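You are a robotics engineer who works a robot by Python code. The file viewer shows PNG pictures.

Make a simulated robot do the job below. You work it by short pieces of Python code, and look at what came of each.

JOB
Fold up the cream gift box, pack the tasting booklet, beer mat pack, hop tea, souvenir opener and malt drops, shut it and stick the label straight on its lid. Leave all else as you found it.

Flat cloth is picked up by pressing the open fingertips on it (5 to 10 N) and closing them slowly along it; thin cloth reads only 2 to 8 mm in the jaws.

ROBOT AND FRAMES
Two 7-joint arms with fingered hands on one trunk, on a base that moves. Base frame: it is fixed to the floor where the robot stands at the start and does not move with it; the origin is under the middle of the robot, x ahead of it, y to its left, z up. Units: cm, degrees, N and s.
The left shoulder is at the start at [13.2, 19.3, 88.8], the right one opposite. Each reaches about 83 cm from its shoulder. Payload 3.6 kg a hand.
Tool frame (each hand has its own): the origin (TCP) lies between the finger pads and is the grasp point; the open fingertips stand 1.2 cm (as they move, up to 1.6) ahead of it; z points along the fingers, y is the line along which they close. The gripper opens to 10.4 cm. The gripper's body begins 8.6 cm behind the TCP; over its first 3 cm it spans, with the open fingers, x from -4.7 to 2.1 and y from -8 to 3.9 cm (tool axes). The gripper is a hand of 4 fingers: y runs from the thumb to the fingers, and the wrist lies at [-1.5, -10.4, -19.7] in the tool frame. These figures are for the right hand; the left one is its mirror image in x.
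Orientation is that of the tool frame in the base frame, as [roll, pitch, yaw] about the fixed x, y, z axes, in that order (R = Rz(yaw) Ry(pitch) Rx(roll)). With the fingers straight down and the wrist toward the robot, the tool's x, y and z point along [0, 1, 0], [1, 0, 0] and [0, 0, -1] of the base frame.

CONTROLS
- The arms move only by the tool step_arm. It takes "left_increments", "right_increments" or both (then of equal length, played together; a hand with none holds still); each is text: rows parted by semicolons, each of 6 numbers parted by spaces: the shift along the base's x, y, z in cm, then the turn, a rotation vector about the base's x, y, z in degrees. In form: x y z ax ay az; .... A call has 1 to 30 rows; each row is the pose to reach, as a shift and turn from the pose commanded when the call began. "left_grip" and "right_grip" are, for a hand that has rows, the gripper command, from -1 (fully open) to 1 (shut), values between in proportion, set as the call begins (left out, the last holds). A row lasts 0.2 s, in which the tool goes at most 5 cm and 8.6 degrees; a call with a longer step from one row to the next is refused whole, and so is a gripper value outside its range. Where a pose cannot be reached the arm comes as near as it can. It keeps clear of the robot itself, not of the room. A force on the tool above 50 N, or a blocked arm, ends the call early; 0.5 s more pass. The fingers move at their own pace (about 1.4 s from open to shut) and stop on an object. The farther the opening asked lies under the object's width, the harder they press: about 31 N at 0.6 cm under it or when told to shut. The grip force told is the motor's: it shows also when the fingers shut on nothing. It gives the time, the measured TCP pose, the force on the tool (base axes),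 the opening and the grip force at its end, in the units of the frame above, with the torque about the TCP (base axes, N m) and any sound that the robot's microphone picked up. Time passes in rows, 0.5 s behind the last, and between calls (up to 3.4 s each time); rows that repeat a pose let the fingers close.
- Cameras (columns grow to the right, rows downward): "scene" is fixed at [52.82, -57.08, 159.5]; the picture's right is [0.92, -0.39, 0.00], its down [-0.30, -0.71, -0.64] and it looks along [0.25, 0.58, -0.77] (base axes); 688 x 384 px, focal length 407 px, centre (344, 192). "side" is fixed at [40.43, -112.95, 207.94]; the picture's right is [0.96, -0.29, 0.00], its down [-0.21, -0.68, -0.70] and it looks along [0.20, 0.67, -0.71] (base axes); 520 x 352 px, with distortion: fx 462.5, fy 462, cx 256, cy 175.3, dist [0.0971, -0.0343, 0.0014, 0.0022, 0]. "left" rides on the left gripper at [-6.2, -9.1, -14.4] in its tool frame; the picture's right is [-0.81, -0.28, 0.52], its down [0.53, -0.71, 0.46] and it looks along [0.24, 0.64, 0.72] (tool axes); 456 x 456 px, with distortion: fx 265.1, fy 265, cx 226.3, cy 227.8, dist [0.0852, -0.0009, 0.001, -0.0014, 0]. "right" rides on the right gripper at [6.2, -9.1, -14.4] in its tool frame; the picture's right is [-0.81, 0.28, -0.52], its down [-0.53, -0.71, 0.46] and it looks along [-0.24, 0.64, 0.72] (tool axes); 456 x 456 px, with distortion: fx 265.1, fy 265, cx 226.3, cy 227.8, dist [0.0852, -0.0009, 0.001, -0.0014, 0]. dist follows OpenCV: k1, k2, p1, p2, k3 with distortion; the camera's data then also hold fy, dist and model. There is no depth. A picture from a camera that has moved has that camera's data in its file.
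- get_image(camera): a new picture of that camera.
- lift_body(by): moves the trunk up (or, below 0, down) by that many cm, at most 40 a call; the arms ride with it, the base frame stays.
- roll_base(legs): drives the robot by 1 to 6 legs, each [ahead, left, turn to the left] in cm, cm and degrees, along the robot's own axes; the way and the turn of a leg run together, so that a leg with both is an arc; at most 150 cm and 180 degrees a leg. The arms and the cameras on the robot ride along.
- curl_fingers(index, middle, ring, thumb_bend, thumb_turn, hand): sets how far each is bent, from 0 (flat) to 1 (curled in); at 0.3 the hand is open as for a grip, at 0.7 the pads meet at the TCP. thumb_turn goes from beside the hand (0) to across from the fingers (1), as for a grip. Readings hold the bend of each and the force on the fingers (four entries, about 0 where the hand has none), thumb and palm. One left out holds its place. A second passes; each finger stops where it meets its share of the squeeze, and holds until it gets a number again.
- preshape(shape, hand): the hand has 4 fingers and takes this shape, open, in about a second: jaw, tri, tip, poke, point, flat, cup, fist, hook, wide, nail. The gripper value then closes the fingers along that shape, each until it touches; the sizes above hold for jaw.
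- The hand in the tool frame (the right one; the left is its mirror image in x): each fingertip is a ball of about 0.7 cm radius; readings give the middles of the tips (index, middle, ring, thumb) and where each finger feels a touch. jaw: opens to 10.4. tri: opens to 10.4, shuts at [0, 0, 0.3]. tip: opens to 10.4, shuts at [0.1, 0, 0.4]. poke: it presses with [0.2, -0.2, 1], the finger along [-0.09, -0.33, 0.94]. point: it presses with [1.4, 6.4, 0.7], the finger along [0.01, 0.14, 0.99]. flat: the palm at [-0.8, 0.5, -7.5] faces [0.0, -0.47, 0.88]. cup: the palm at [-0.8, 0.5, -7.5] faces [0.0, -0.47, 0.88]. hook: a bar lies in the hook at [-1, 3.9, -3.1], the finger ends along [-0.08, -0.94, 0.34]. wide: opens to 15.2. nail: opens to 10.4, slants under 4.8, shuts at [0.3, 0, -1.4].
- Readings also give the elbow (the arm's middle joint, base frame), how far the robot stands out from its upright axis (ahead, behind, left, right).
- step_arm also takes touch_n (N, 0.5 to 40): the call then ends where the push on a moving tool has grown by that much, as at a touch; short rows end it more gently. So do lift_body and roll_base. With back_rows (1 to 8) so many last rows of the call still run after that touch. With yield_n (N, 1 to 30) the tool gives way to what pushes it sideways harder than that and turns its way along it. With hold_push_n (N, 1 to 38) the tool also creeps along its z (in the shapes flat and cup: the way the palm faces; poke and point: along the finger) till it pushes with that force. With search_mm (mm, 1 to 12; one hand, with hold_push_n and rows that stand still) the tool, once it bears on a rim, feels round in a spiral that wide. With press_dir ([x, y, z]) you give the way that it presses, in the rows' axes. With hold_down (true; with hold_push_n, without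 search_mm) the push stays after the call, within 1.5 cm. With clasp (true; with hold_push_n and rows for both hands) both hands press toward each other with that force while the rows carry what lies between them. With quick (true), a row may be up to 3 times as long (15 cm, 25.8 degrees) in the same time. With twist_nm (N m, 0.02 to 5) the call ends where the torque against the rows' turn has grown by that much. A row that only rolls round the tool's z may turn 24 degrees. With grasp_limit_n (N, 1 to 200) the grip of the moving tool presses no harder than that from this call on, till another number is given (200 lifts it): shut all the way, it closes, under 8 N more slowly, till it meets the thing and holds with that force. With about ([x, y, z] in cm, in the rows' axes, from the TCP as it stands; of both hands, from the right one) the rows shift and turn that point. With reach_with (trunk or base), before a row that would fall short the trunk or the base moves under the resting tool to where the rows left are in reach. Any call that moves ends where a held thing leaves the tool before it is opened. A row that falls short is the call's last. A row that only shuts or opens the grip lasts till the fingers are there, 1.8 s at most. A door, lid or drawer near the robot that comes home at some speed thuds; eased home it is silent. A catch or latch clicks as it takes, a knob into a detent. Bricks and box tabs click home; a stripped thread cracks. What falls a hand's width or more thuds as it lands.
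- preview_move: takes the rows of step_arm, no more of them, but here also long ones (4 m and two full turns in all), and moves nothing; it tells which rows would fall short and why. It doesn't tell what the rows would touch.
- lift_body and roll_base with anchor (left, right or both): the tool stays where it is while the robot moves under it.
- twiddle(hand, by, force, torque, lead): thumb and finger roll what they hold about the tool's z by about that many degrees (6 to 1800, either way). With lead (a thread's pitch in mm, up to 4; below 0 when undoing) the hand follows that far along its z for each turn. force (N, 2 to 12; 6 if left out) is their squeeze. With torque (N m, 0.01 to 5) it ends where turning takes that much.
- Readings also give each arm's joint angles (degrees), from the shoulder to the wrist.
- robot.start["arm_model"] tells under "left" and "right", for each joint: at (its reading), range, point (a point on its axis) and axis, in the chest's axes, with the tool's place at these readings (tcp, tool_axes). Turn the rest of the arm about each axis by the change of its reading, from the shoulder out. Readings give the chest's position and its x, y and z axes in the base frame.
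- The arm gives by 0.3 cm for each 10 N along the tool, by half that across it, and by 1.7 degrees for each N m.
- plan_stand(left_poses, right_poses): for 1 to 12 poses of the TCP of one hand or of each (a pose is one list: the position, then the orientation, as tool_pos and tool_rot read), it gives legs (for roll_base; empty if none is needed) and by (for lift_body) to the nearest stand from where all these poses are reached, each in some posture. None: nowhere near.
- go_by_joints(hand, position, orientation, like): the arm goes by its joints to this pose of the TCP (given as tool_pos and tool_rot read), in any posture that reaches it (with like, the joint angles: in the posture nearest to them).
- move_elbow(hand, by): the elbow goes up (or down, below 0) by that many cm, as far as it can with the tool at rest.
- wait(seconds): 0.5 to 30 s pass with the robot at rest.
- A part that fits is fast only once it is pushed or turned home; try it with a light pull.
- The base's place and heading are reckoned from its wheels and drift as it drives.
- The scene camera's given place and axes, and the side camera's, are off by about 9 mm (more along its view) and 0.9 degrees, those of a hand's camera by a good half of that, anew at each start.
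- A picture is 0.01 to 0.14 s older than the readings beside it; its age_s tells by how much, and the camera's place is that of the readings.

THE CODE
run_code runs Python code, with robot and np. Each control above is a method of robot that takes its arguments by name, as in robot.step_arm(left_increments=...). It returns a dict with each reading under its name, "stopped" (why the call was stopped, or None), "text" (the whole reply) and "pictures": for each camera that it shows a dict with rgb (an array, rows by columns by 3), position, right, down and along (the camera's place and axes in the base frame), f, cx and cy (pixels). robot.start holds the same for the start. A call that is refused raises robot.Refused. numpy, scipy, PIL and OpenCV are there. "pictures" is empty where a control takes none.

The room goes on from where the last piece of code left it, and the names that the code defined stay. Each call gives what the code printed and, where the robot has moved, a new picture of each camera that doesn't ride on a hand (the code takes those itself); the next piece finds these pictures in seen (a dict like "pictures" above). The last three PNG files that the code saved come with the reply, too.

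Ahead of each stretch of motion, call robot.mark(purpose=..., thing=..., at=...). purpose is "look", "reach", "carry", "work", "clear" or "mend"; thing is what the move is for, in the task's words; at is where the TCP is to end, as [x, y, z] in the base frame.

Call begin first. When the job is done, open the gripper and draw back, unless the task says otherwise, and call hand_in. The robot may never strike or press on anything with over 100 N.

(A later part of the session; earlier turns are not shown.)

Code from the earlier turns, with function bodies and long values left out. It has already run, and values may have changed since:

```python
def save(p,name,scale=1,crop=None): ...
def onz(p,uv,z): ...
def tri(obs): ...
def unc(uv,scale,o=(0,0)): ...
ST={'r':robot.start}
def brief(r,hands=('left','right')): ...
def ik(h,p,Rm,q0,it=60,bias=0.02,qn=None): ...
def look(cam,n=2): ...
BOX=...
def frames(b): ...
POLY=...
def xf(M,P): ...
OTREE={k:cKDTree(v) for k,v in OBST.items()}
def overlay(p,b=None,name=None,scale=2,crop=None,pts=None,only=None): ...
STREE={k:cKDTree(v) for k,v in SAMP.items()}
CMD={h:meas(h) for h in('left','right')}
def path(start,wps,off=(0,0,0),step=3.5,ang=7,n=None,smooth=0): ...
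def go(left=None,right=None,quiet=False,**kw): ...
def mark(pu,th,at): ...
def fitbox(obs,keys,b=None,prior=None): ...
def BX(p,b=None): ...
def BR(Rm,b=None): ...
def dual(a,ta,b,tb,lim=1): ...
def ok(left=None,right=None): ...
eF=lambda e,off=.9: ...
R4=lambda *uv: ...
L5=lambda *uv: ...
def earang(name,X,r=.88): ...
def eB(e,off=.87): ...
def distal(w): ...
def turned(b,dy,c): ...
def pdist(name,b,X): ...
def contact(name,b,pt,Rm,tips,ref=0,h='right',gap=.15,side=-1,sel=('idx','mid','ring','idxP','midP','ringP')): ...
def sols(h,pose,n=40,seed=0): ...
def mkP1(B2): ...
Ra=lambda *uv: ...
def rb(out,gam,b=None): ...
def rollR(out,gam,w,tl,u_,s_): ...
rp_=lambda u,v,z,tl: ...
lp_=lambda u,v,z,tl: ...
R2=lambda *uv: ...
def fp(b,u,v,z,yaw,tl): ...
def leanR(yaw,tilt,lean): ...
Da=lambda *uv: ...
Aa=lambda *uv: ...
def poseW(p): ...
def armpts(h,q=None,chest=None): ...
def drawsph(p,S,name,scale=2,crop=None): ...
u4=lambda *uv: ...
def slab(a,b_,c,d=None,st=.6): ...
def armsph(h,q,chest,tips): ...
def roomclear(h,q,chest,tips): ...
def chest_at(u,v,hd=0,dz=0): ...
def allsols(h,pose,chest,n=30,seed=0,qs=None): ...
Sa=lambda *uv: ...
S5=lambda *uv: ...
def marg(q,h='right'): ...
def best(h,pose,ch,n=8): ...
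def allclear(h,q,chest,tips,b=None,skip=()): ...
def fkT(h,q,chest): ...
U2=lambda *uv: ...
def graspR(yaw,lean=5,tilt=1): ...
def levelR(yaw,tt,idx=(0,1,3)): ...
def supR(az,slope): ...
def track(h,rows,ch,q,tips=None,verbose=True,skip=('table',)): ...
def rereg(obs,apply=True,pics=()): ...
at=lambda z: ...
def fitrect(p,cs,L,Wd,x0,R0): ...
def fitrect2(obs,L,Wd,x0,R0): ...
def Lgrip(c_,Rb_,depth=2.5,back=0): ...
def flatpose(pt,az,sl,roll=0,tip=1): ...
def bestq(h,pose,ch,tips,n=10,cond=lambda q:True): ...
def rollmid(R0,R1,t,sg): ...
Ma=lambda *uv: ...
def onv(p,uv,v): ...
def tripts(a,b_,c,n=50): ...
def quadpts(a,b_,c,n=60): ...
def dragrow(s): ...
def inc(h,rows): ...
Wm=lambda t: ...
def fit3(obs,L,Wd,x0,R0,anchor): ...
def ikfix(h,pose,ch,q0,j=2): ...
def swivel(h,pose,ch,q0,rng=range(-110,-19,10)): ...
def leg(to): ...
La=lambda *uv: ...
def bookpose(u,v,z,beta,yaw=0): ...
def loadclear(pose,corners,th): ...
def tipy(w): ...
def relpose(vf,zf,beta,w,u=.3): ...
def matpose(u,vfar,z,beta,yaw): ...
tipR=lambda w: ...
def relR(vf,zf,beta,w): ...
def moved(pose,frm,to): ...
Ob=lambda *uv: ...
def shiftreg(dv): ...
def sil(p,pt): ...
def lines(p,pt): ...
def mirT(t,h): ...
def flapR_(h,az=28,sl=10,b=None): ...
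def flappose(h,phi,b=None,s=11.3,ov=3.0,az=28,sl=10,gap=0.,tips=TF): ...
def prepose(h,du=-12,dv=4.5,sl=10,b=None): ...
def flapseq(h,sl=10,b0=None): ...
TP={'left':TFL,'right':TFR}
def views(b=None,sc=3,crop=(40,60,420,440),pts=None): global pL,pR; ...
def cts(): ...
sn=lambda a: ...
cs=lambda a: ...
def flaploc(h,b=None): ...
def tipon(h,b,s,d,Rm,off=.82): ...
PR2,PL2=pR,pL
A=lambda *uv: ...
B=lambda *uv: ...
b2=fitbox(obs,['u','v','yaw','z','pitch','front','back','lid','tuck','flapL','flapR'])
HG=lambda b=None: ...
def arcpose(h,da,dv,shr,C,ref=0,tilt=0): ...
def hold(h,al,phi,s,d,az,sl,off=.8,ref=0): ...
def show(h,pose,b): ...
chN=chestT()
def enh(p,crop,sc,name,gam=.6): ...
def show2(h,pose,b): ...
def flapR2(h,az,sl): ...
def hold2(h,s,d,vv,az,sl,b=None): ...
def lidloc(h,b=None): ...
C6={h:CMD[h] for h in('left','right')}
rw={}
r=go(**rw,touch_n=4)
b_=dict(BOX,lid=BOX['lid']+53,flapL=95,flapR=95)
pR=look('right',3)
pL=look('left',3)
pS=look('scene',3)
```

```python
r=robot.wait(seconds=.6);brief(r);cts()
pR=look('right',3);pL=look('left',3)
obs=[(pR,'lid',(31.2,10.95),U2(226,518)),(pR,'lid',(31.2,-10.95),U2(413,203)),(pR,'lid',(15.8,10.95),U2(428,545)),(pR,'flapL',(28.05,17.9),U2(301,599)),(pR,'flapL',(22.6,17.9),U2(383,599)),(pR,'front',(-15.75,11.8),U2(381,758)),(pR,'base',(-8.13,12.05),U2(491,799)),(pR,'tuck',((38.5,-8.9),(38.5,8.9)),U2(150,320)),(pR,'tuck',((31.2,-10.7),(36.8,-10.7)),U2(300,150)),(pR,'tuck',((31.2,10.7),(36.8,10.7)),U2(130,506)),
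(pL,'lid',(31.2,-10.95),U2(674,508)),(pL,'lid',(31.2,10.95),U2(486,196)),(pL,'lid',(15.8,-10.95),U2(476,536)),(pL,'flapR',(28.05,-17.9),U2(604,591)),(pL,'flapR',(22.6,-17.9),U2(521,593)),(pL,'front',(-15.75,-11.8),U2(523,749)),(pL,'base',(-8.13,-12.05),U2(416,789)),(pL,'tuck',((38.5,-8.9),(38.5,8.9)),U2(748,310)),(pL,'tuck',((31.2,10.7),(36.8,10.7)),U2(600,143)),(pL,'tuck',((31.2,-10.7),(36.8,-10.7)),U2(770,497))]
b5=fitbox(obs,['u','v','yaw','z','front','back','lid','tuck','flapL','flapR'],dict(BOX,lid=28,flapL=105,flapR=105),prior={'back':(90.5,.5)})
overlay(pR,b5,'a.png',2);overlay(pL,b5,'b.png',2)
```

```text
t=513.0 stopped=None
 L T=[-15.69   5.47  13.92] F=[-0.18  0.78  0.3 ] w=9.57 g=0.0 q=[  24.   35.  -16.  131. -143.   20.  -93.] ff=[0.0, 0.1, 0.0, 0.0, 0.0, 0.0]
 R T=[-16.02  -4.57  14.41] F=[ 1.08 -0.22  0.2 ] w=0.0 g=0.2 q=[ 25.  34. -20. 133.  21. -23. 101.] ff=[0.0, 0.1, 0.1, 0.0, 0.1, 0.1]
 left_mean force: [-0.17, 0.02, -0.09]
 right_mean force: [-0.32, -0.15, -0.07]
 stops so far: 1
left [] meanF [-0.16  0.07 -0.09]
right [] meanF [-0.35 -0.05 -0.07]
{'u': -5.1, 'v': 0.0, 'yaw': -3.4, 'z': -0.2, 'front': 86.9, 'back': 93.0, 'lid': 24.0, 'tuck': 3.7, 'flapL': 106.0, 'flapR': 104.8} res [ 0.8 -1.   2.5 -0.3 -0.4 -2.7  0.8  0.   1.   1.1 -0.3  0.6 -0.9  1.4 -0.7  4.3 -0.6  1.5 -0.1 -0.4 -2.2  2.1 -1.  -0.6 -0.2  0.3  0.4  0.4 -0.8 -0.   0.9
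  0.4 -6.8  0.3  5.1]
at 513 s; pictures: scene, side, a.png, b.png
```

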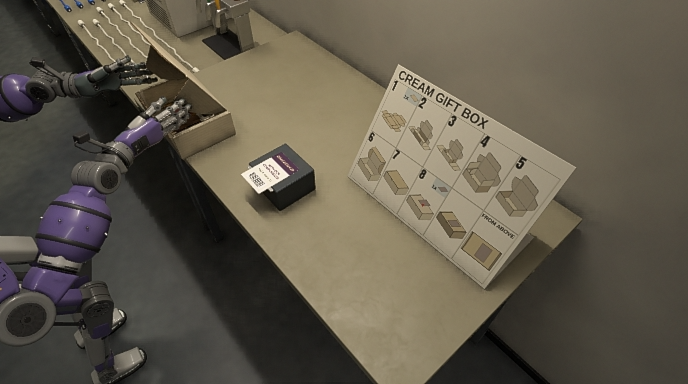

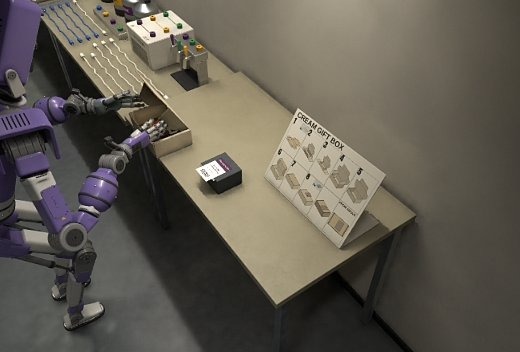

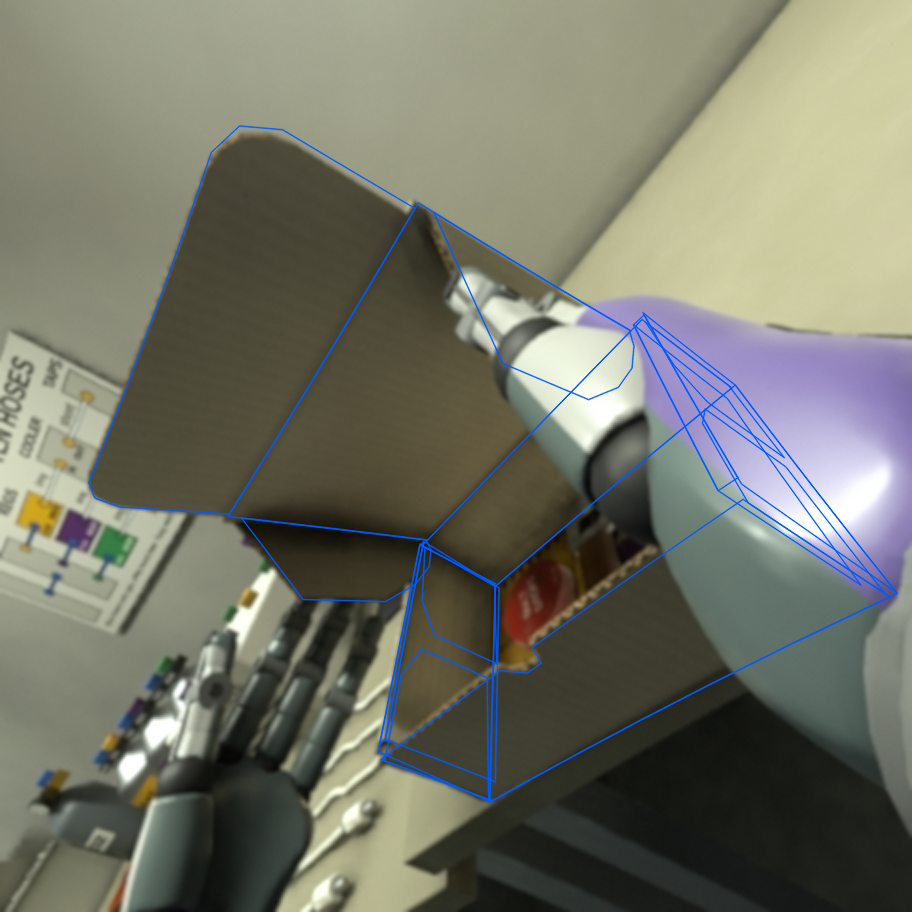

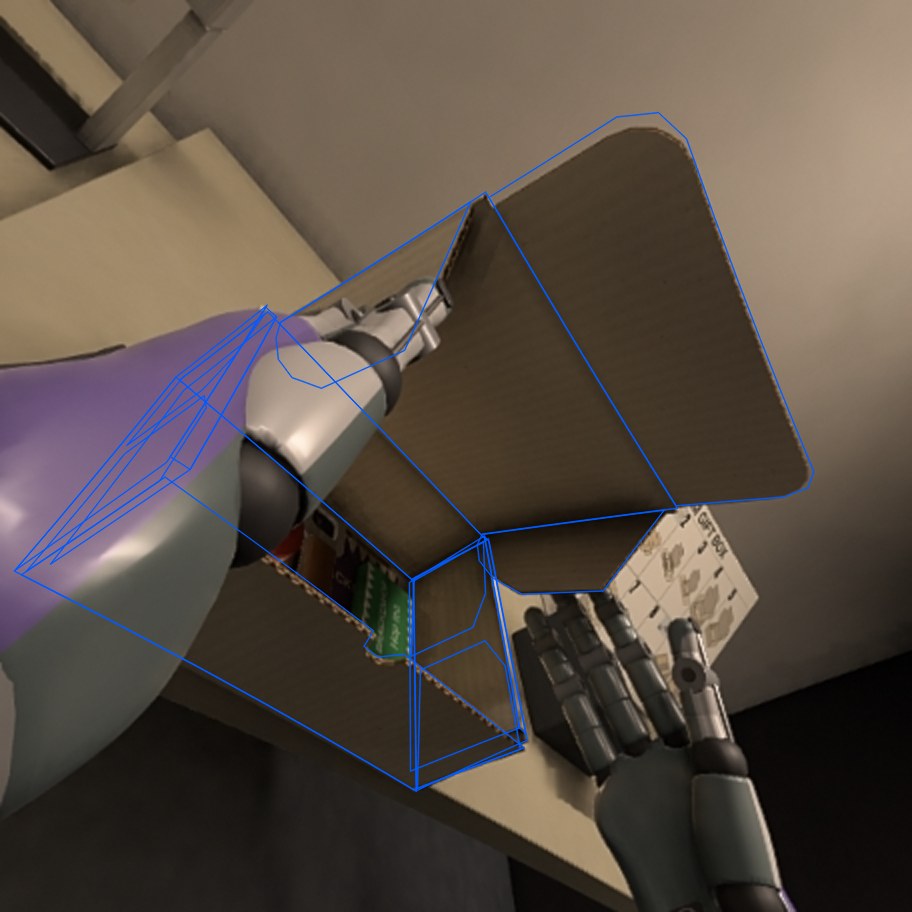

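```python
A=lambda *uv:np.array(unc(uv,4,(65,85)));B=lambda *uv:np.array(unc(uv,4,(0,85)))
B2i=np.linalg.inv(frames(b2)['base'])
for nm,a,b_ in(('tea far-left',A(1068,850),B(700,957)),('tea near-left',A(1128,1128),B(660,1195)),('mat near-right',A(975,1180),B(482,1125)),('opener near',A(1035,1260),B(530,1255))):
    X,res=tri([(PR2,a),(PL2,b_)]);print(nm,xf(B2i,X)[0].round(2),res.round(2))
for uv in((700,957),(797,1020),(770,1250),(660,1195)):print('L tea',xf(B2i,onz(PL2,B(*uv),1.63))[0].round(2))
for uv in((1068,850),(1128,1128)):print('R tea',xf(B2i,onz(PR2,A(*uv),1.63))[0].round(2))
for uv in((742,970),(750,1232),(975,1178),(912,890)):print('R mat',xf(B2i,onz(PR2,A(*uv),.85))[0].round(2))
for uv in((770,945),(748,1350)):print('L book',xf(B2i,onz(PL2,B(*uv),.58))[0].round(2))
for uv in((805,947),(776,1350)):print('L floor/wall',xf(B2i,onz(PL2,B(*uv),.05))[0].round(2))
for uv in((742,955),(760,1370)):print('R floor/wall',xf(B2i,onz(PR2,A(*uv),.05))[0].round(2))
bb=dict(b5,back=91,lid=89)
for k,g in(('flapL',1),('flapR',-1)):print(xf(np.linalg.inv(frames(bb)['base']),xf(frames(bb)[k],[[22.6,g*17.9,0],[28.05,g*17.9,0],[19.5,g*16.2,0]])).round(2))
```

```text
tea far-left [ 4.13 -4.76  1.76] [0.24 0.24]
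tea near-left [-3.42 -4.23  1.95] [0.17 0.17]
mat near-right [-2.94  1.4   0.9 ] [0.01 0.01]
opener near [-5.47 -0.54  1.59] [0.19 0.19]
L tea [ 3.91 -4.74  1.66]
L tea [ 3.48 -9.8   1.66]
L tea [-3.85 -9.16  1.63]
L tea [-3.46 -4.44  1.64]
R tea [ 4.5  -4.63  1.66]
R tea [-3.1  -4.01  1.64]
R mat [ 6.6  10.91  0.89]
R mat [-2.38 10.84  0.86]
R mat [-2.87  1.42  0.86]
R mat [6.28 1.95 0.88]
L book [ 6.55 -9.13  0.62]
L book [-6.03 -9.58  0.58]
L floor/wall [  7.72 -11.7    0.09]
L floor/wall [ -5.66 -11.34   0.05]
R floor/wall [ 7.85 11.76  0.09]
R floor/wall [-5.72 11.42  0.05]
[[ 1.2   9.03  0.99]
 [-4.25  9.03  0.99]
 [ 4.3   9.5   2.62]]
[[ 1.2  -9.17  0.95]
 [-4.25 -9.17  0.95]
 [ 4.3  -9.61  2.59]]
at 513 s; pictures: none, as the robot has not moved
```

```python
BOX.update(u=-5.15,v=-0.05,yaw=-2.9,front=87,back=91.5,lid=25.5,tuck=3,flapL=105.5,flapR=105);Rb=BR(np.eye(3))
def inpose(h,b,s,d,vv,az,sl):
    g=1 if h=='left' else -1;Rm=flapR2(h,az,sl)
    X=xf(frames(b)['lid'],[15.8+s,g*vv,d])[0];return X-Rm@mirT(TP[h][1],h),Rm
def clr(h,pose,b,q0=None,n=4):
    q,e=ik(h,chN[1].T@(pose[0]-chN[0]),chN[1].T@pose[1],np.array(ST['r'][h+'_joint angles']) if q0 is None else q0)
    N,S=armsph(h,q,chN,TP[h]);X=S[:,:3];rr=S[:,3];res=[];F=frames(b)
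    for k in POLY:
        d=STREE[k].query(xf(np.linalg.inv(F[k]),X))[0]-rr;i=d.argmin();res.append((round(float(d[i]),1),k,str(N[i])))
    for k,t in OTREE.items():
        d=t.query(X)[0]-rr;i=d.argmin();res.append((round(float(d[i]),1),k,str(N[i])))
    print(h[0],pose[0].round(1),q.round(0),'IK%.1f'%e if e>.2 else '',sorted(res)[:n]);return q
bU=dict(BOX,back=87.5,lid=9.5)
for h,g in(('left',1),('right',-1)):
    p=CMD[h];print(lidloc(h))
    q=clr(h,(p[0]+Rb@[-3.5,0,.8],p[1]),BOX)
    q=clr(h,(p[0]+Rb@[-4,-g*3.5,2.5],p[1]),BOX,q)
    q=clr(h,inpose(h,BOX,9.5,5,6,23,4),BOX,q)
    q=clr(h,inpose(h,BOX,10.8,1.6,6,23,4),BOX,q)
    q=clr(h,inpose(h,dict(BOX,back=89,lid=18),11,.95,6,23,4),dict(BOX,back=89,lid=18,flapL=100,flapR=100),q)
    q=clr(h,inpose(h,bU,11,.95,6,23,4),dict(bU,flapL=100,flapR=100),q)
    for vv,az,ph in((7.5,28,82),(8.7,35,66),(9.4,41,55),(9.4,45,50)):
        q=clr(h,inpose(h,bU,11,.95,vv,az,4),dict(bU,flapL=ph,flapR=ph),q)
```

```text
[[10.93  5.93 10.16]
 [ 8.57  6.03  9.97]
 [ 7.05  7.94  9.88]
 [15.63  8.34 11.2 ]]
l [-19.2   5.7  15. ] [  16.   35.  -13.  138. -145.   22.  -92.]  [(1.6, 'flapL', 'mid'), (2.8, 's1L', 'ring'), (2.8, 's2L', 'ring'), (3.0, 'front', 'ring')]
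l [-19.9   2.2  16.7] [  19.   26.  -16.  142. -151.   31.  -92.]  [(2.4, 'flapL', 'mid'), (4.7, 'front', 'ring'), (5.7, 's1L', 'ring'), (5.7, 's2L', 'ring')]
l [-15.3   1.4  15.6] [  28.   25.  -18.  133. -149.   32.  -92.]  [(1.3, 'flapL', 'mid'), (3.6, 'front', 'ringP'), (4.0, 'lid', 'idx'), (4.1, 's1L', 'palm')]
l [-12.9   1.3  18.3] [  35.   24.  -18.  131. -148.   38.  -90.]  [(0.5, 'flapL', 'ringP'), (0.6, 'lid', 'idx'), (1.8, 'tuck', 'idx'), (5.9, 'front', 'palm')]
l [-10.3   1.1  19.6] [  41.   23.  -18.  128. -146.   39.  -90.]  [(0.3, 'lid', 'mid'), (0.8, 'flapL', 'midP'), (1.5, 'tuck', 'idx'), (7.2, 's1L', 'palm')]
l [-8.3  1.  20.2] [  45.   23.  -19.  124. -144.   39.  -90.]  [(0.3, 'lid', 'mid'), (0.5, 'flapL', 'midP'), (1.8, 'tuck', 'idx'), (7.7, 's1L', 'palm')]
l [-8.6  3.4 20.2] [  47.   33.  -20.  122. -129.   33.  -95.]  [(0.3, 'lid', 'mid'), (0.5, 'flapL', 'midP'), (1.8, 'tuck', 'idx'), (7.6, 'outL', 'palm')]
l [-8.9  5.9 20.2] [  52.   46.  -26.  116. -100.   23. -113.]  [(0.3, 'lid', 'mid'), (0.4, 'flapL', 'midP'), (1.8, 'tuck', 'idx'), (7.8, 's1L', 'ringP')]
l [-9.1  7.7 20.3] [  53.   47.  -24.  111.  -75.   29. -135.]  [(0.3, 'lid', 'mid'), (0.4, 'flapL', 'midP'), (1.7, 'tuck', 'idx'), (7.8, 'outL', 'ringP')]
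l [-9.1  8.4 20.3] [  54.   45.  -22.  107.  -68.   36. -143.]  [(0.3, 'lid', 'mid'), (0.5, 'flapL', 'midP'), (1.7, 'tuck', 'idx'), (7.8, 'outL', 'ringP')]
[[11.22  5.51 10.2 ]
 [ 8.79  5.68 10.  ]
 [ 7.4   7.51 10.24]
 [15.86  7.95 11.28]]
r [-19.6  -4.3  15.1] [ 17.  34. -17. 140.  19. -23. 101.]  [(1.3, 'flapR', 'mid'), (3.1, 's1R', 'ring'), (3.1, 's2R', 'ring'), (3.2, 'outR', 'ring')]
r [-19.9  -0.8  16.8] [ 21.  27. -22. 142.  14. -32. 100.]  [(2.4, 'flapR', 'mid'), (5.0, 'front', 'ring'), (6.0, 's1R', 'ring'), (6.0, 's2R', 'ring')]
r [-15.5  -0.5  15.7] [ 29.  26. -23. 134.  17. -32. 100.]  [(1.3, 'flapR', 'idx'), (3.7, 'front', 'ringP'), (4.1, 'lid', 'idx'), (4.3, 'outR', 'palm')]
r [-13.1  -0.6  18.4] [ 36.  25. -23. 133.  20. -38. 102.]  [(0.5, 'flapR', 'ringP'), (0.7, 'lid', 'idx'), (1.8, 'tuck', 'idx'), (6.0, 'front', 'palm')]
r [-10.5  -0.8  19.7] [ 42.  25. -23. 129.  23. -39. 102.]  [(0.3, 'lid', 'mid'), (0.8, 'flapR', 'midP'), (1.5, 'tuck', 'idx'), (7.3, 's1R', 'palm')]
r [-8.5 -0.9 20.3] [ 46.  25. -24. 126.  25. -39. 101.]  [(0.3, 'lid', 'mid'), (0.5, 'flapR', 'midP'), (1.9, 'tuck', 'idx'), (7.8, 's1R', 'palm')]
r [-9.  -3.2 20.3] [ 48.  35. -25. 124.  38. -31.  99.]  [(0.3, 'lid', 'mid'), (0.4, 'flapR', 'midP'), (1.9, 'tuck', 'idx'), (7.7, 'outR', 'palm')]
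r [-9.6 -5.6 20.3] [ 55.  50. -34. 120.  61. -17.  89.]  [(0.3, 'lid', 'mid'), (0.4, 'flapR', 'midP'), (1.8, 'tuck', 'idx'), (8.0, 'outR', 'palm')]
r [-9.9 -7.4 20.3] [ 61.  57. -40. 115. 110. -14.  46.]  [(0.3, 'lid', 'mid'), (0.4, 'flapR', 'midP'), (1.8, 'tuck', 'idx'), (8.0, 'outR', 'ringP')]
r [-10.   -8.2  20.4] [ 58.  53. -32. 111. 118. -24.  36.]  [(0.3, 'lid', 'mid'), (0.5, 'flapR', 'idxP'), (1.8, 'tuck', 'idx'), (8.0, 'outR', 'ringP')]
at 513 s; pictures: none, as the robot has not moved
```

```python
SL=15
for h,g in(('left',1),('right',-1)):
    p=CMD[h]
    wp=[(p[0]+Rb@[-3.0,-g*.3,.8],p[1]),inpose(h,BOX,8.6,8.3,6.6,23,9),inpose(h,BOX,8.8,5,5.8,23,13),inpose(h,BOX,9.6,2.1,5.8,23,SL)]
    rows=path(p,wp,step=1.6,smooth=1,n=10);rw[h]=rows
    q=None
    for x in rows:q=clr(h,x,BOX,q,3)
    print()
    q=clr(h,inpose(h,dict(BOX,back=89,lid=18),9.9,1.35,5.8,23,SL),dict(BOX,back=89,lid=18,flapL=100,flapR=100),q)
    q=clr(h,inpose(h,bU,10,1.0,5.8,23,SL),dict(bU,flapL=100,flapR=100),q)
    for vv,az,ph in((7.5,28,82),(8.8,34,66),(9.5,39,56),(9.7,42,51)):
        q=clr(h,inpose(h,bU,10,1.0,vv,az,SL),dict(bU,flapL=ph,flapR=ph),q)
```

```text
l [-17.1   5.4  14.6] [  21.   35.  -15.  134. -144.   22.  -93.]  [(0.2, 'flapL', 'mid'), (2.3, 's1L', 'ringP'), (2.3, 's2L', 'ringP')]
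l [-18.1   5.1  14.8] [  19.   34.  -14.  136. -145.   23.  -93.]  [(0.5, 'flapL', 'idx'), (2.6, 's1L', 'ring'), (2.6, 's2L', 'ring')]
l [-18.3   4.3  14.7] [  20.   32.  -14.  137. -146.   27.  -92.]  [(0.5, 'flapL', 'idx'), (2.5, 'front', 'ring'), (2.6, 's1L', 'ring')]
l [-17.9   3.2  14.4] [  22.   29.  -16.  137. -148.   32.  -90.]  [(1.0, 'flapL', 'idx'), (2.0, 'front', 'ringP'), (2.6, 's1L', 'ringP')]
l [-17.3   2.2  14.5] [  24.   26.  -17.  137. -149.   37.  -89.]  [(1.6, 'flapL', 'idx'), (1.9, 'front', 'ringP'), (3.0, 's1L', 'ringP')]
l [-16.3   1.7  15.1] [  27.   25.  -17.  136. -149.   41.  -87.]  [(1.5, 'flapL', 'idx'), (2.6, 'front', 'ringP'), (3.6, 's1L', 'ringP')]
l [-15.3   1.4  15.9] [  31.   24.  -17.  136. -149.   45.  -86.]  [(1.3, 'flapL', 'idx'), (3.5, 'front', 'ringP'), (4.3, 'lid', 'idx')]
l [-14.3   1.2  16.8] [  34.   23.  -17.  135. -148.   48.  -84.]  [(1.1, 'flapL', 'midP'), (3.1, 'lid', 'idx'), (4.5, 'front', 'ringP')]
l [-13.3   1.1  17.8] [  38.   22.  -17.  134. -147.   51.  -83.]  [(0.6, 'flapL', 'midP'), (1.9, 'lid', 'idx'), (3.2, 'tuck', 'th')]
l [-12.3   1.   18.7] [  41.   22.  -17.  133. -146.   54.  -82.]  [(0.6, 'lid', 'idx'), (0.7, 'flapL', 'midP'), (1.9, 'tuck', 'th')]

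l [-9.9  0.9 20.2] [  47.   21.  -17.  129. -145.   56.  -82.]  [(0.3, 'lid', 'idx'), (0.9, 'flapL', 'midP'), (2.4, 'tuck', 'idx'), (7.9, 's1L', 'ringP')]
l [-7.7  0.8 20.9] [  51.   20.  -18.  125. -143.   56.  -82.]  [(0.3, 'lid', 'mid'), (0.6, 'flapL', 'midP'), (2.4, 'tuck', 'idx'), (7.9, 'back', 'ring')]
l [-8.   3.4 21.1] [  51.   28.  -15.  123. -128.   51.  -89.]  [(0.3, 'lid', 'mid'), (0.4, 'flapL', 'midP'), (2.4, 'tuck', 'idx'), (7.8, 's1L', 'ring')]
l [-8.3  5.7 21.2] [  51.   34.  -14.  118. -111.   47.  -99.]  [(0.3, 'flapL', 'midP'), (0.3, 'lid', 'mid'), (2.4, 'tuck', 'idx'), (7.3, 's1L', 'ring')]
l [-8.4  7.4 21.2] [  52.   37.  -13.  113.  -96.   47. -110.]  [(0.3, 'flapL', 'idxP'), (0.3, 'lid', 'idx'), (2.4, 'tuck', 'idx'), (7.1, 's1L', 'ring')]
l [-8.5  8.1 21.2] [  53.   37.  -12.  110.  -90.   49. -116.]  [(0.2, 'flapL', 'idxP'), (0.3, 'lid', 'idx'), (2.4, 'tuck', 'idx'), (7.0, 's1L', 'ring')]
r [-17.4  -4.3  14.7] [ 22.  34. -19. 136.  20. -23. 101.]  [(0.0, 'flapR', 'mid'), (2.6, 'outR', 'ringP'), (2.6, 's1R', 'ringP')]
r [-18.4  -3.9  14.9] [ 20.  34. -18. 137.  19. -24. 101.]  [(0.3, 'flapR', 'mid'), (2.9, 'front', 'ringP'), (2.9, 'outR', 'ringP')]
r [-18.6  -3.1  14.8] [ 21.  32. -19. 138.  18. -28. 101.]  [(0.5, 'flapR', 'idx'), (2.7, 'front', 'ringP'), (2.8, 's1R', 'ring')]
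r [-18.2  -2.   14.5] [ 23.  29. -21. 138.  18. -32. 102.]  [(1.1, 'flapR', 'idx'), (2.2, 'front', 'ringP'), (2.8, 's1R', 'ringP')]
r [-17.5  -1.1  14.6] [ 25.  27. -22. 138.  18. -37. 103.]  [(1.5, 'flapR', 'idx'), (2.1, 'front', 'ringP'), (3.2, 's1R', 'ringP')]
r [-16.5  -0.7  15.2] [ 29.  26. -22. 138.  19. -41. 104.]  [(1.4, 'flapR', 'idx'), (2.8, 'front', 'ringP'), (3.8, 's1R', 'ringP')]
r [-15.4  -0.5  16. ] [ 32.  25. -22. 137.  20. -45. 105.]  [(1.1, 'flapR', 'idx'), (3.7, 'front', 'ringP'), (4.4, 's1R', 'ringP')]
r [-14.4  -0.4  16.9] [ 36.  25. -22. 136.  22. -48. 106.]  [(1.1, 'flapR', 'midP'), (3.2, 'lid', 'idx'), (4.6, 'tuck', 'th')]
r [-13.4  -0.4  17.9] [ 39.  24. -22. 136.  23. -51. 107.]  [(0.6, 'flapR', 'midP'), (2.0, 'lid', 'idx'), (3.3, 'tuck', 'th')]
r [-12.4  -0.5  18.8] [ 42.  24. -22. 135.  25. -53. 107.]  [(0.7, 'flapR', 'midP'), (0.7, 'lid', 'idx'), (1.9, 'tuck', 'th')]

r [-10.1  -0.6  20.3] [ 48.  23. -22. 131.  27. -55. 107.]  [(0.4, 'lid', 'idx'), (0.9, 'flapR', 'midP'), (2.4, 'tuck', 'idx'), (8.1, 's1R', 'palm')]
r [-7.9 -0.7 21. ] [ 52.  23. -22. 127.  29. -55. 106.]  [(0.3, 'lid', 'mid'), (0.6, 'flapR', 'midP'), (2.4, 'tuck', 'idx'), (8.2, 'back', 'ring')]
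r [-8.4 -3.2 21.2] [ 52.  31. -20. 125.  44. -48. 101.]  [(0.3, 'lid', 'mid'), (0.4, 'flapR', 'midP'), (2.4, 'tuck', 'idx'), (8.1, 's1R', 'ring')]
r [-8.9 -5.6 21.2] [ 52.  39. -19. 121.  62. -41.  91.]  [(0.3, 'flapR', 'idxP'), (0.3, 'lid', 'mid'), (2.4, 'tuck', 'idx'), (7.6, 's1R', 'ring')]
r [-9.2 -7.2 21.3] [ 53.  44. -20. 117.  79. -37.  79.]  [(-0.0, 'flapR', 'idxP'), (0.3, 'lid', 'mid'), (2.4, 'tuck', 'idx'), (7.4, 's1R', 'ring')]
r [-9.3 -7.9 21.3] [ 54.  45. -20. 114.  89. -38.  71.]  [(-0.1, 'flapR', 'idxP'), (0.3, 'lid', 'mid'), (2.4, 'tuck', 'idx'), (7.4, 's1R', 'ring')]
at 513 s; pictures: none, as the robot has not moved
```

```python
mark('mend','side flaps of the cream gift box lid',inpose('right',bU,10,1.0,9.7,42,SL)[0])
for h,g in(('left',1),('right',-1)):
    p=CMD[h]
    wp=[(p[0]+Rb@[-3.3,g*.5,.6],p[1]),inpose(h,BOX,8.6,8.9,6.9,23,9),inpose(h,BOX,8.8,5,5.8,23,13),inpose(h,BOX,9.6,2.1,5.8,23,SL)]
    rows=path(p,wp,step=1.6,smooth=1,n=10)
    rows+=path(rows[-1],[inpose(h,dict(BOX,back=89,lid=18),9.9,1.35,5.8,23,SL),inpose(h,bU,10,1.0,5.8,23,SL)],n=11)
    rw[h]=rows+rows[-1:]*3
r=go(**rw);cts()
views(dict(bU))
pS=look('scene',3);save(pS,'c.png',4,(90,0,330,200))
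```

```text
left err [ 0.04 -0.04 -0.18] 0.4
   right err [ 0.13  0.02 -0.06] 0.2
t=518.1 stopped=None
 L T=[-7.71  0.78 20.77] F=[-0.42  0.33  0.  ] w=9.57 g=0.0 q=[  51.   22.  -19.  125. -143.   54.  -82.] ff=[0.1, 0.1, 0.0, 0.1, 0.0, 0.0]
 R T=[-7.75 -0.68 20.99] F=[ 0.25  0.13 -0.1 ] w=0.0 g=0.0 q=[ 52.  23. -23. 126.  29. -54. 107.] ff=[0.5, 0.0, 0.0, 0.1, 0.0, 0.1]
 left_mean force: [-0.16, 0.02, 0.01]
 right_mean force: [-0.47, 0.23, -0.34]
 right_touch: [[1.55, 10.42, -2.46], None, None, None]
 left joints allow a turn about the tool's z of: [160.0, -310.0]
 right joints allow a turn about the tool's z of: [100.0, -360.0]
 stops so far: 1
left [] meanF [-0.15  0.06  0.01]
right [[6.73, -6.21, 20.08], None, None, None] meanF [-0.39  0.35 -0.34]
at 518 s; pictures: scene, side, a.png, b.png, c.png
```

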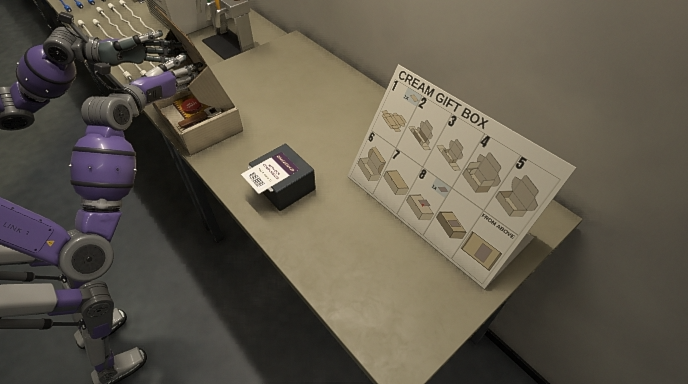

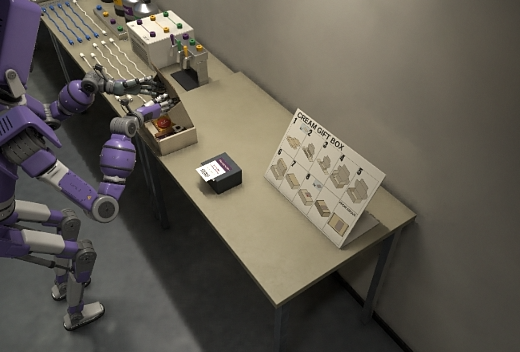

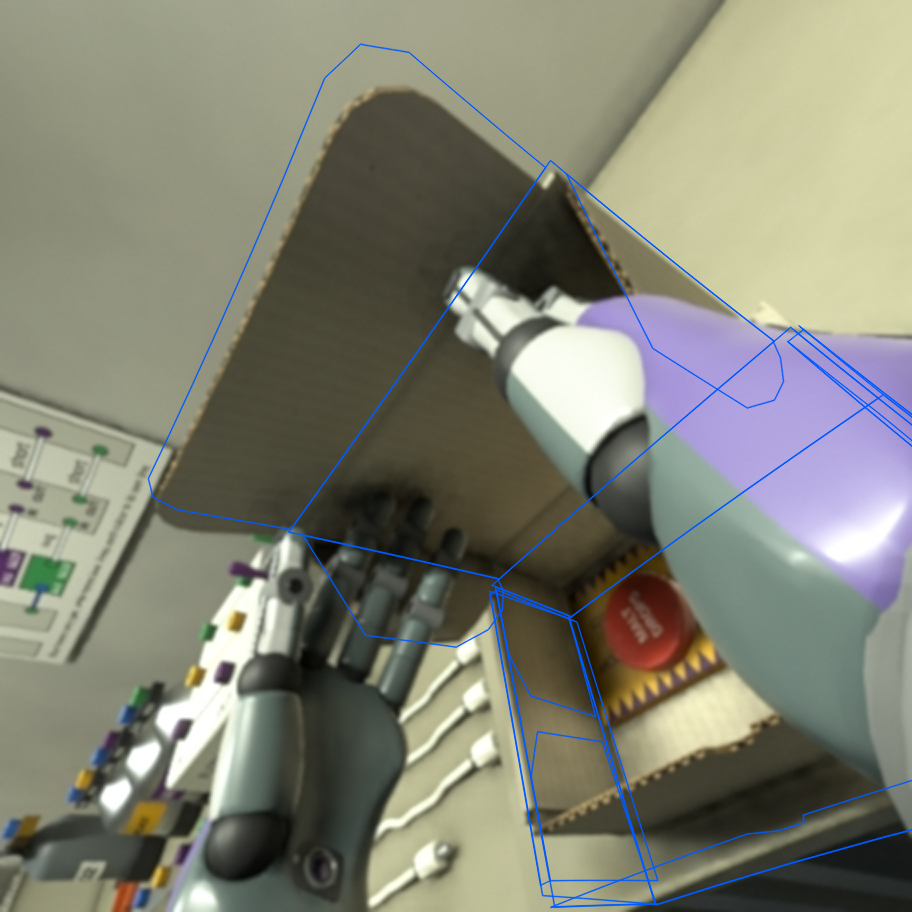

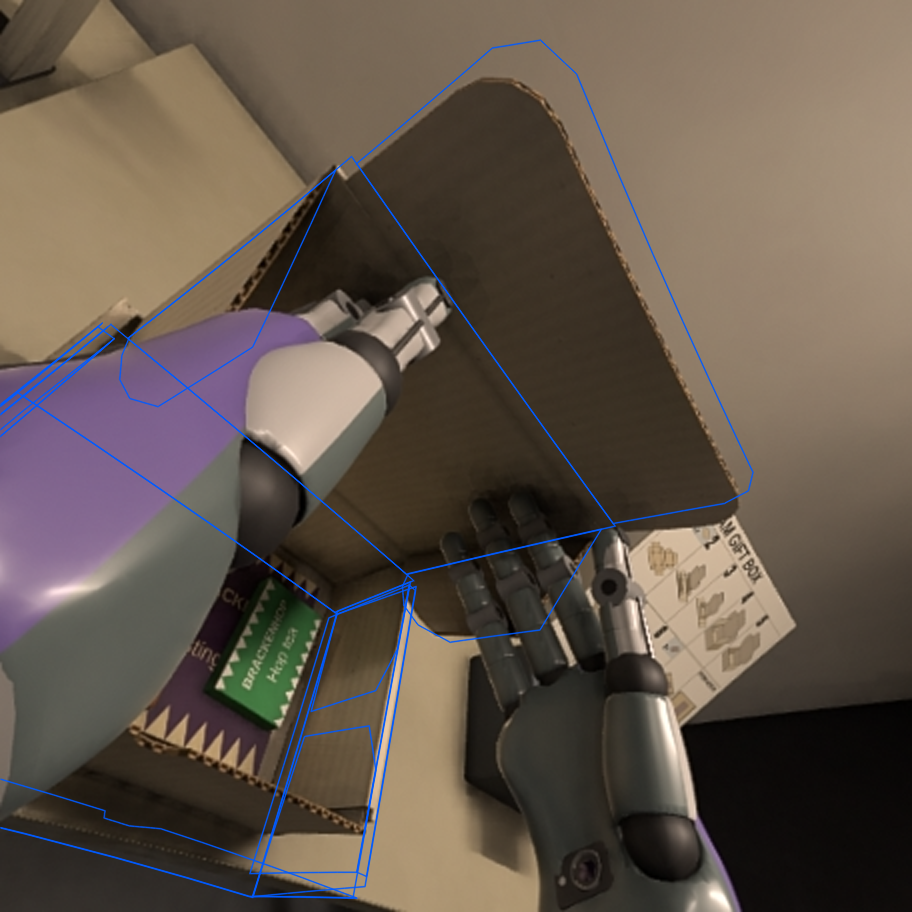

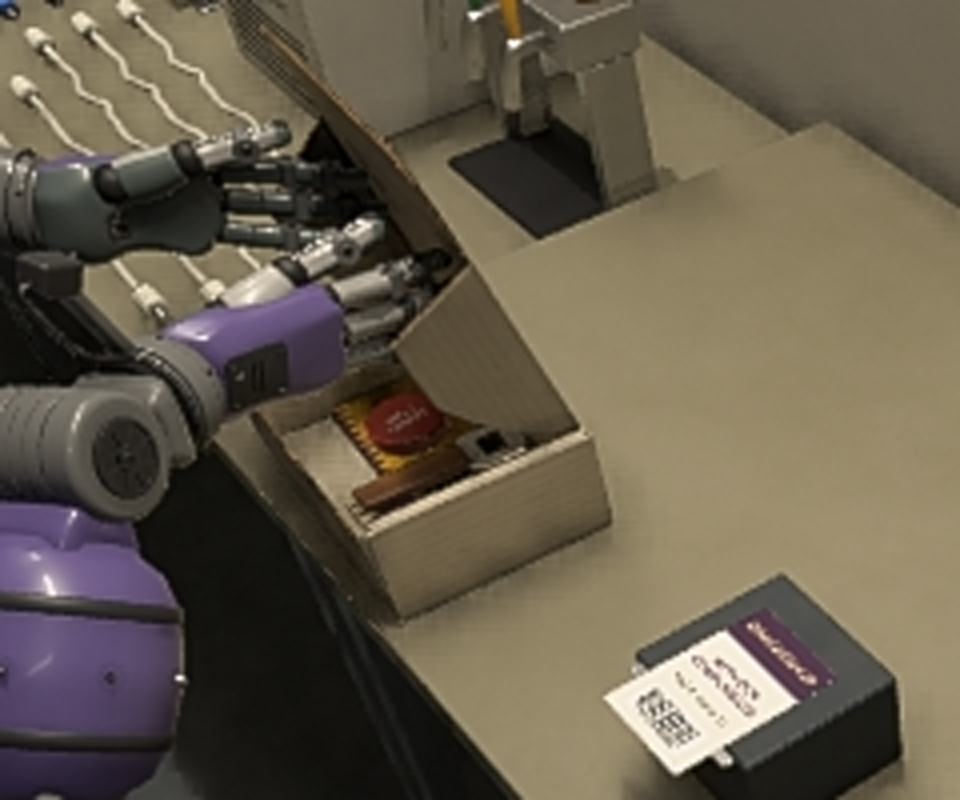

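```python
obs=[(pR,'lid',(31.2,-10.95),U2(553,171)),(pR,'lid',(15.8,10.95),U2(482,558)),(pR,'front',(-15.75,11.8),U2(537,830)),(pR,'base',(-8.13,12.05),U2(638,835)),(pR,'base',(8,11.2),U2(563,591)),(pR,'tuck',((38.5,-8.9),(38.5,8.9)),U2(245,310)),(pR,'tuck',((31.2,-10.7),(36.8,-10.7)),U2(450,112)),(pR,'tuck',((31.2,10.7),(36.8,10.7)),U2(210,531)),(pR,'flapR',((28.05,-17.9),(30.4,-10.95)),U2(630,288)),(pR,'flapL',(22.6,17.9),U2(446,642)),
(pL,'lid',(31.2,10.95),U2(336,168)),(pL,'lid',(15.8,-10.95),U2(408,556)),(pL,'front',(-15.75,-11.8),U2(363,831)),(pL,'base',(-8.13,-12.05),U2(268,834)),(pL,'base',(8,-11.2),U2(336,585)),(pL,'tuck',((38.5,-8.9),(38.5,8.9)),U2(648,310)),(pL,'tuck',((31.2,10.7),(36.8,10.7)),U2(440,103)),(pL,'tuck',((31.2,-10.7),(36.8,-10.7)),U2(690,526)),(pL,'flapL',((28.05,17.9),(30.4,10.95)),U2(237,302)),(pL,'flapR',(22.6,-17.9),U2(440,634))]
b6=fitbox(obs,['u','v','yaw','z','pitch','front','back','lid','tuck','flapL','flapR'],dict(BOX,u=-2.8,lid=18))
overlay(pR,b6,'a.png',2);overlay(pL,b6,'b.png',2)
print(180-b6['back']-b6['lid'])
```

```text
{'u': -2.5, 'v': -0.0, 'yaw': -3.5, 'z': -0.0, 'pitch': -1.1, 'front': 87.6, 'back': 94.4, 'lid': 8.4, 'tuck': 6.5, 'flapL': 99.7, 'flapR': 103.1} res [ 1.5 -0.2  5.8  0.6 -0.2  1.3 -2.2  1.1  1.3 -4.1 -1.4  5.4 -0.4  0.6  6.4  0.2  3.4 -4.6  0.8  0.1 -0.2 -1.3 -1.3  0.2  0.8 -2.3  3.3 -5.2  0.1 -0.2 -0.5
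 -0.5]
77.19262064299772
at 518 s; pictures: a.png, b.png
```

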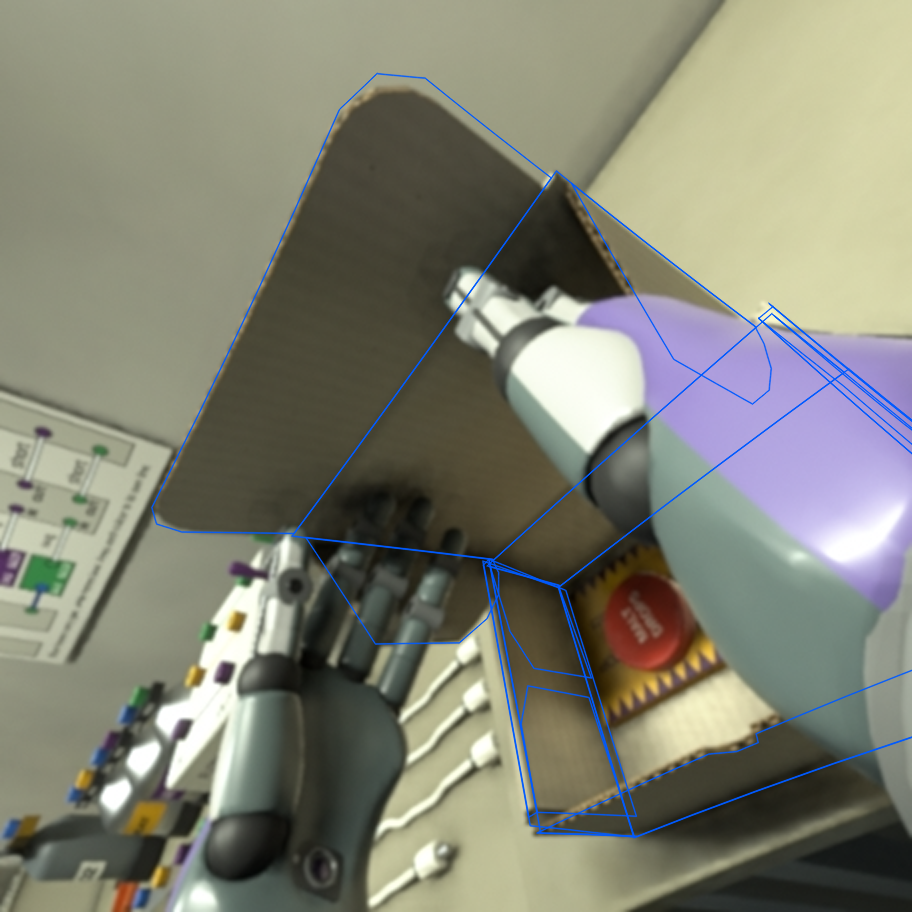

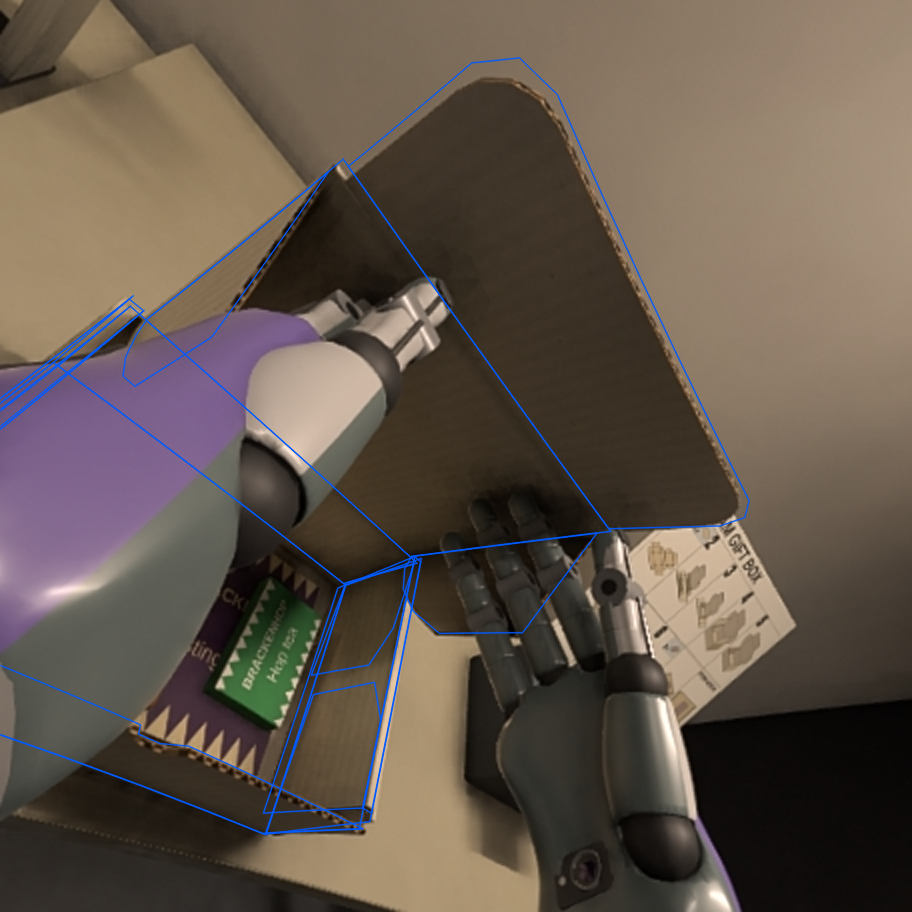

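```python
BOX.update(u=-2.68,v=-0.05,yaw=-3.3,front=87.5,back=91,lid=15,tuck=3,flapL=104,flapR=104);Rb=BR(np.eye(3))
h='left';Rm=flapR2(h,23,17);tR=mirT(TP[h][2],h)
def ringat(u,v,z):return BX([u,v,z])-Rm@tR,Rm
p=CMD[h]
wp=[(p[0]+Rb@[-4.5,0,-.3],p[1]),ringat(-4.4,5,11.5),ringat(-4.6,5,8.4)]
rows=path(p,wp,step=2,smooth=1);q=None
for x in rows+[ringat(-4.6,5,7.4)]:q=clr(h,x,BOX,q,3)
dual(rows,TP['left'],[CMD['right']],TP['right'],lim=2)
```

```text
l [-9.7  0.9 20.8] [  48.   22.  -18.  129. -145.   56.  -80.]  [(1.3, 'flapL', 'midP'), (2.3, 'lid', 'idx'), (2.9, 'tuck', 'idx')]
l [-11.5   1.   20.4] [  45.   23.  -18.  133. -146.   56.  -79.]  [(1.9, 'flapL', 'mid'), (4.1, 'lid', 'idx'), (4.4, 'tuck', 'idx')]
l [-12.9   0.8  19.4] [  42.   23.  -18.  135. -147.   56.  -79.]  [(2.8, 'flapL', 'mid'), (5.7, 'lid', 'idx'), (6.2, 'tuck', 'idx')]
l [-13.8   0.6  17.8] [  39.   23.  -18.  135. -148.   54.  -79.]  [(3.4, 'flapL', 'idx'), (4.8, 'front', 'ringP'), (6.2, 's1L', 'ringP')]
l [-14.4   0.5  16. ] [  36.   23.  -19.  135. -149.   51.  -81.]  [(2.9, 'front', 'ring'), (4.0, 'flapL', 'idx'), (5.1, 's1L', 'ringP')]
l [-14.6   0.5  14.1] [  33.   24.  -20.  133. -149.   47.  -82.]  [(1.0, 'front', 'ring'), (4.2, 's1L', 'ringP'), (4.2, 's2L', 'ringP')]
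l [-14.6   0.5  13.1] [  32.   24.  -20.  132. -149.   45.  -83.]  [(0.0, 'front', 'ringP'), (3.9, 's1L', 'ringP'), (3.9, 's2L', 'ringP')]
at 518 s; pictures: none, as the robot has not moved
```

```python
mark('mend','cream gift box',ringat(-4.6,5,7.3)[0])
r=go(left=rows)
rows2=path(CMD['left'],[ringat(-4.6,5,6.6)],step=.25)
r=go(left=rows2,touch_n=3.5);cts()
pR=look('right');overlay(pR,BOX,'a.png',2)
pS=look('scene',3);save(pS,'c.png',4,(90,0,330,200))
```

```text
left err [-0.12 -0.01 -0.05] 0.6
t=519.7 stopped=None
 L T=[-14.7    0.45  14.07] F=[-0.11 -0.38  0.7 ] w=9.57 g=0.1 q=[  33.   23.  -20.  133. -150.   47.  -83.] ff=[0.0, 0.1, 0.0, 0.0, 0.0, 0.0]
 R T=[-7.77 -0.67 20.99] F=[-1.31  0.49 -1.  ] w=0.0 g=0.1 q=[ 52.  23. -23. 126.  29. -54. 107.] ff=[0.8, 0.0, 0.1, 0.1, 0.0, 0.0]
 right_touch: [[1.63, 10.41, -2.27], None, None, None]
 left joints allow a turn about the tool's z of: [150.0, -310.0]
 stops so far: 1
   left err [-0.17 -0.06  0.31] 0.7
t=522.2 stopped=stopped in row 8 (left hand): the force on the tool changed by as much as was asked; the commanded pose now lies on the row's line, as far along as the tool got
 L T=[-14.75   0.4   12.63] F=[-1.45 -3.12  4.7 ] w=9.57 g=0.1 q=[  31.   24.  -20.  131. -150.   43.  -84.] ff=[0.0, 0.1, 4.5, 0.0, 0.0, 0.0]
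 R T=[-7.8  -0.69 20.98] F=[-0.02  0.63 -0.4 ] w=9.58 g=0.0 q=[ 52.  23. -23. 126.  29. -54. 107.] ff=[0.5, 0.0, 0.0, 0.0, 0.1, 0.0]
 left_touch: [None, None, [3.62, 6.72, -5.49], None]
 right_touch: [[1.66, 10.25, -2.3], None, None, None]
 left joints allow a turn about the tool's z of: [140.0, -310.0]
 stops so far: 1
 stopped in row 8 (left hand): the force on the tool changed by as much as was asked; the commanded pose now lies on the row's line, as far along as the tool got
left [None, None, [-8.48, 7.0, 7.83], None] meanF [-1.45 -3.12  4.7 ]
right [[4.19, -6.1, 20.18], None, None, None] meanF [-0.02  0.63 -0.4 ]
at 522 s; pictures: scene, side, a.png, c.png
```

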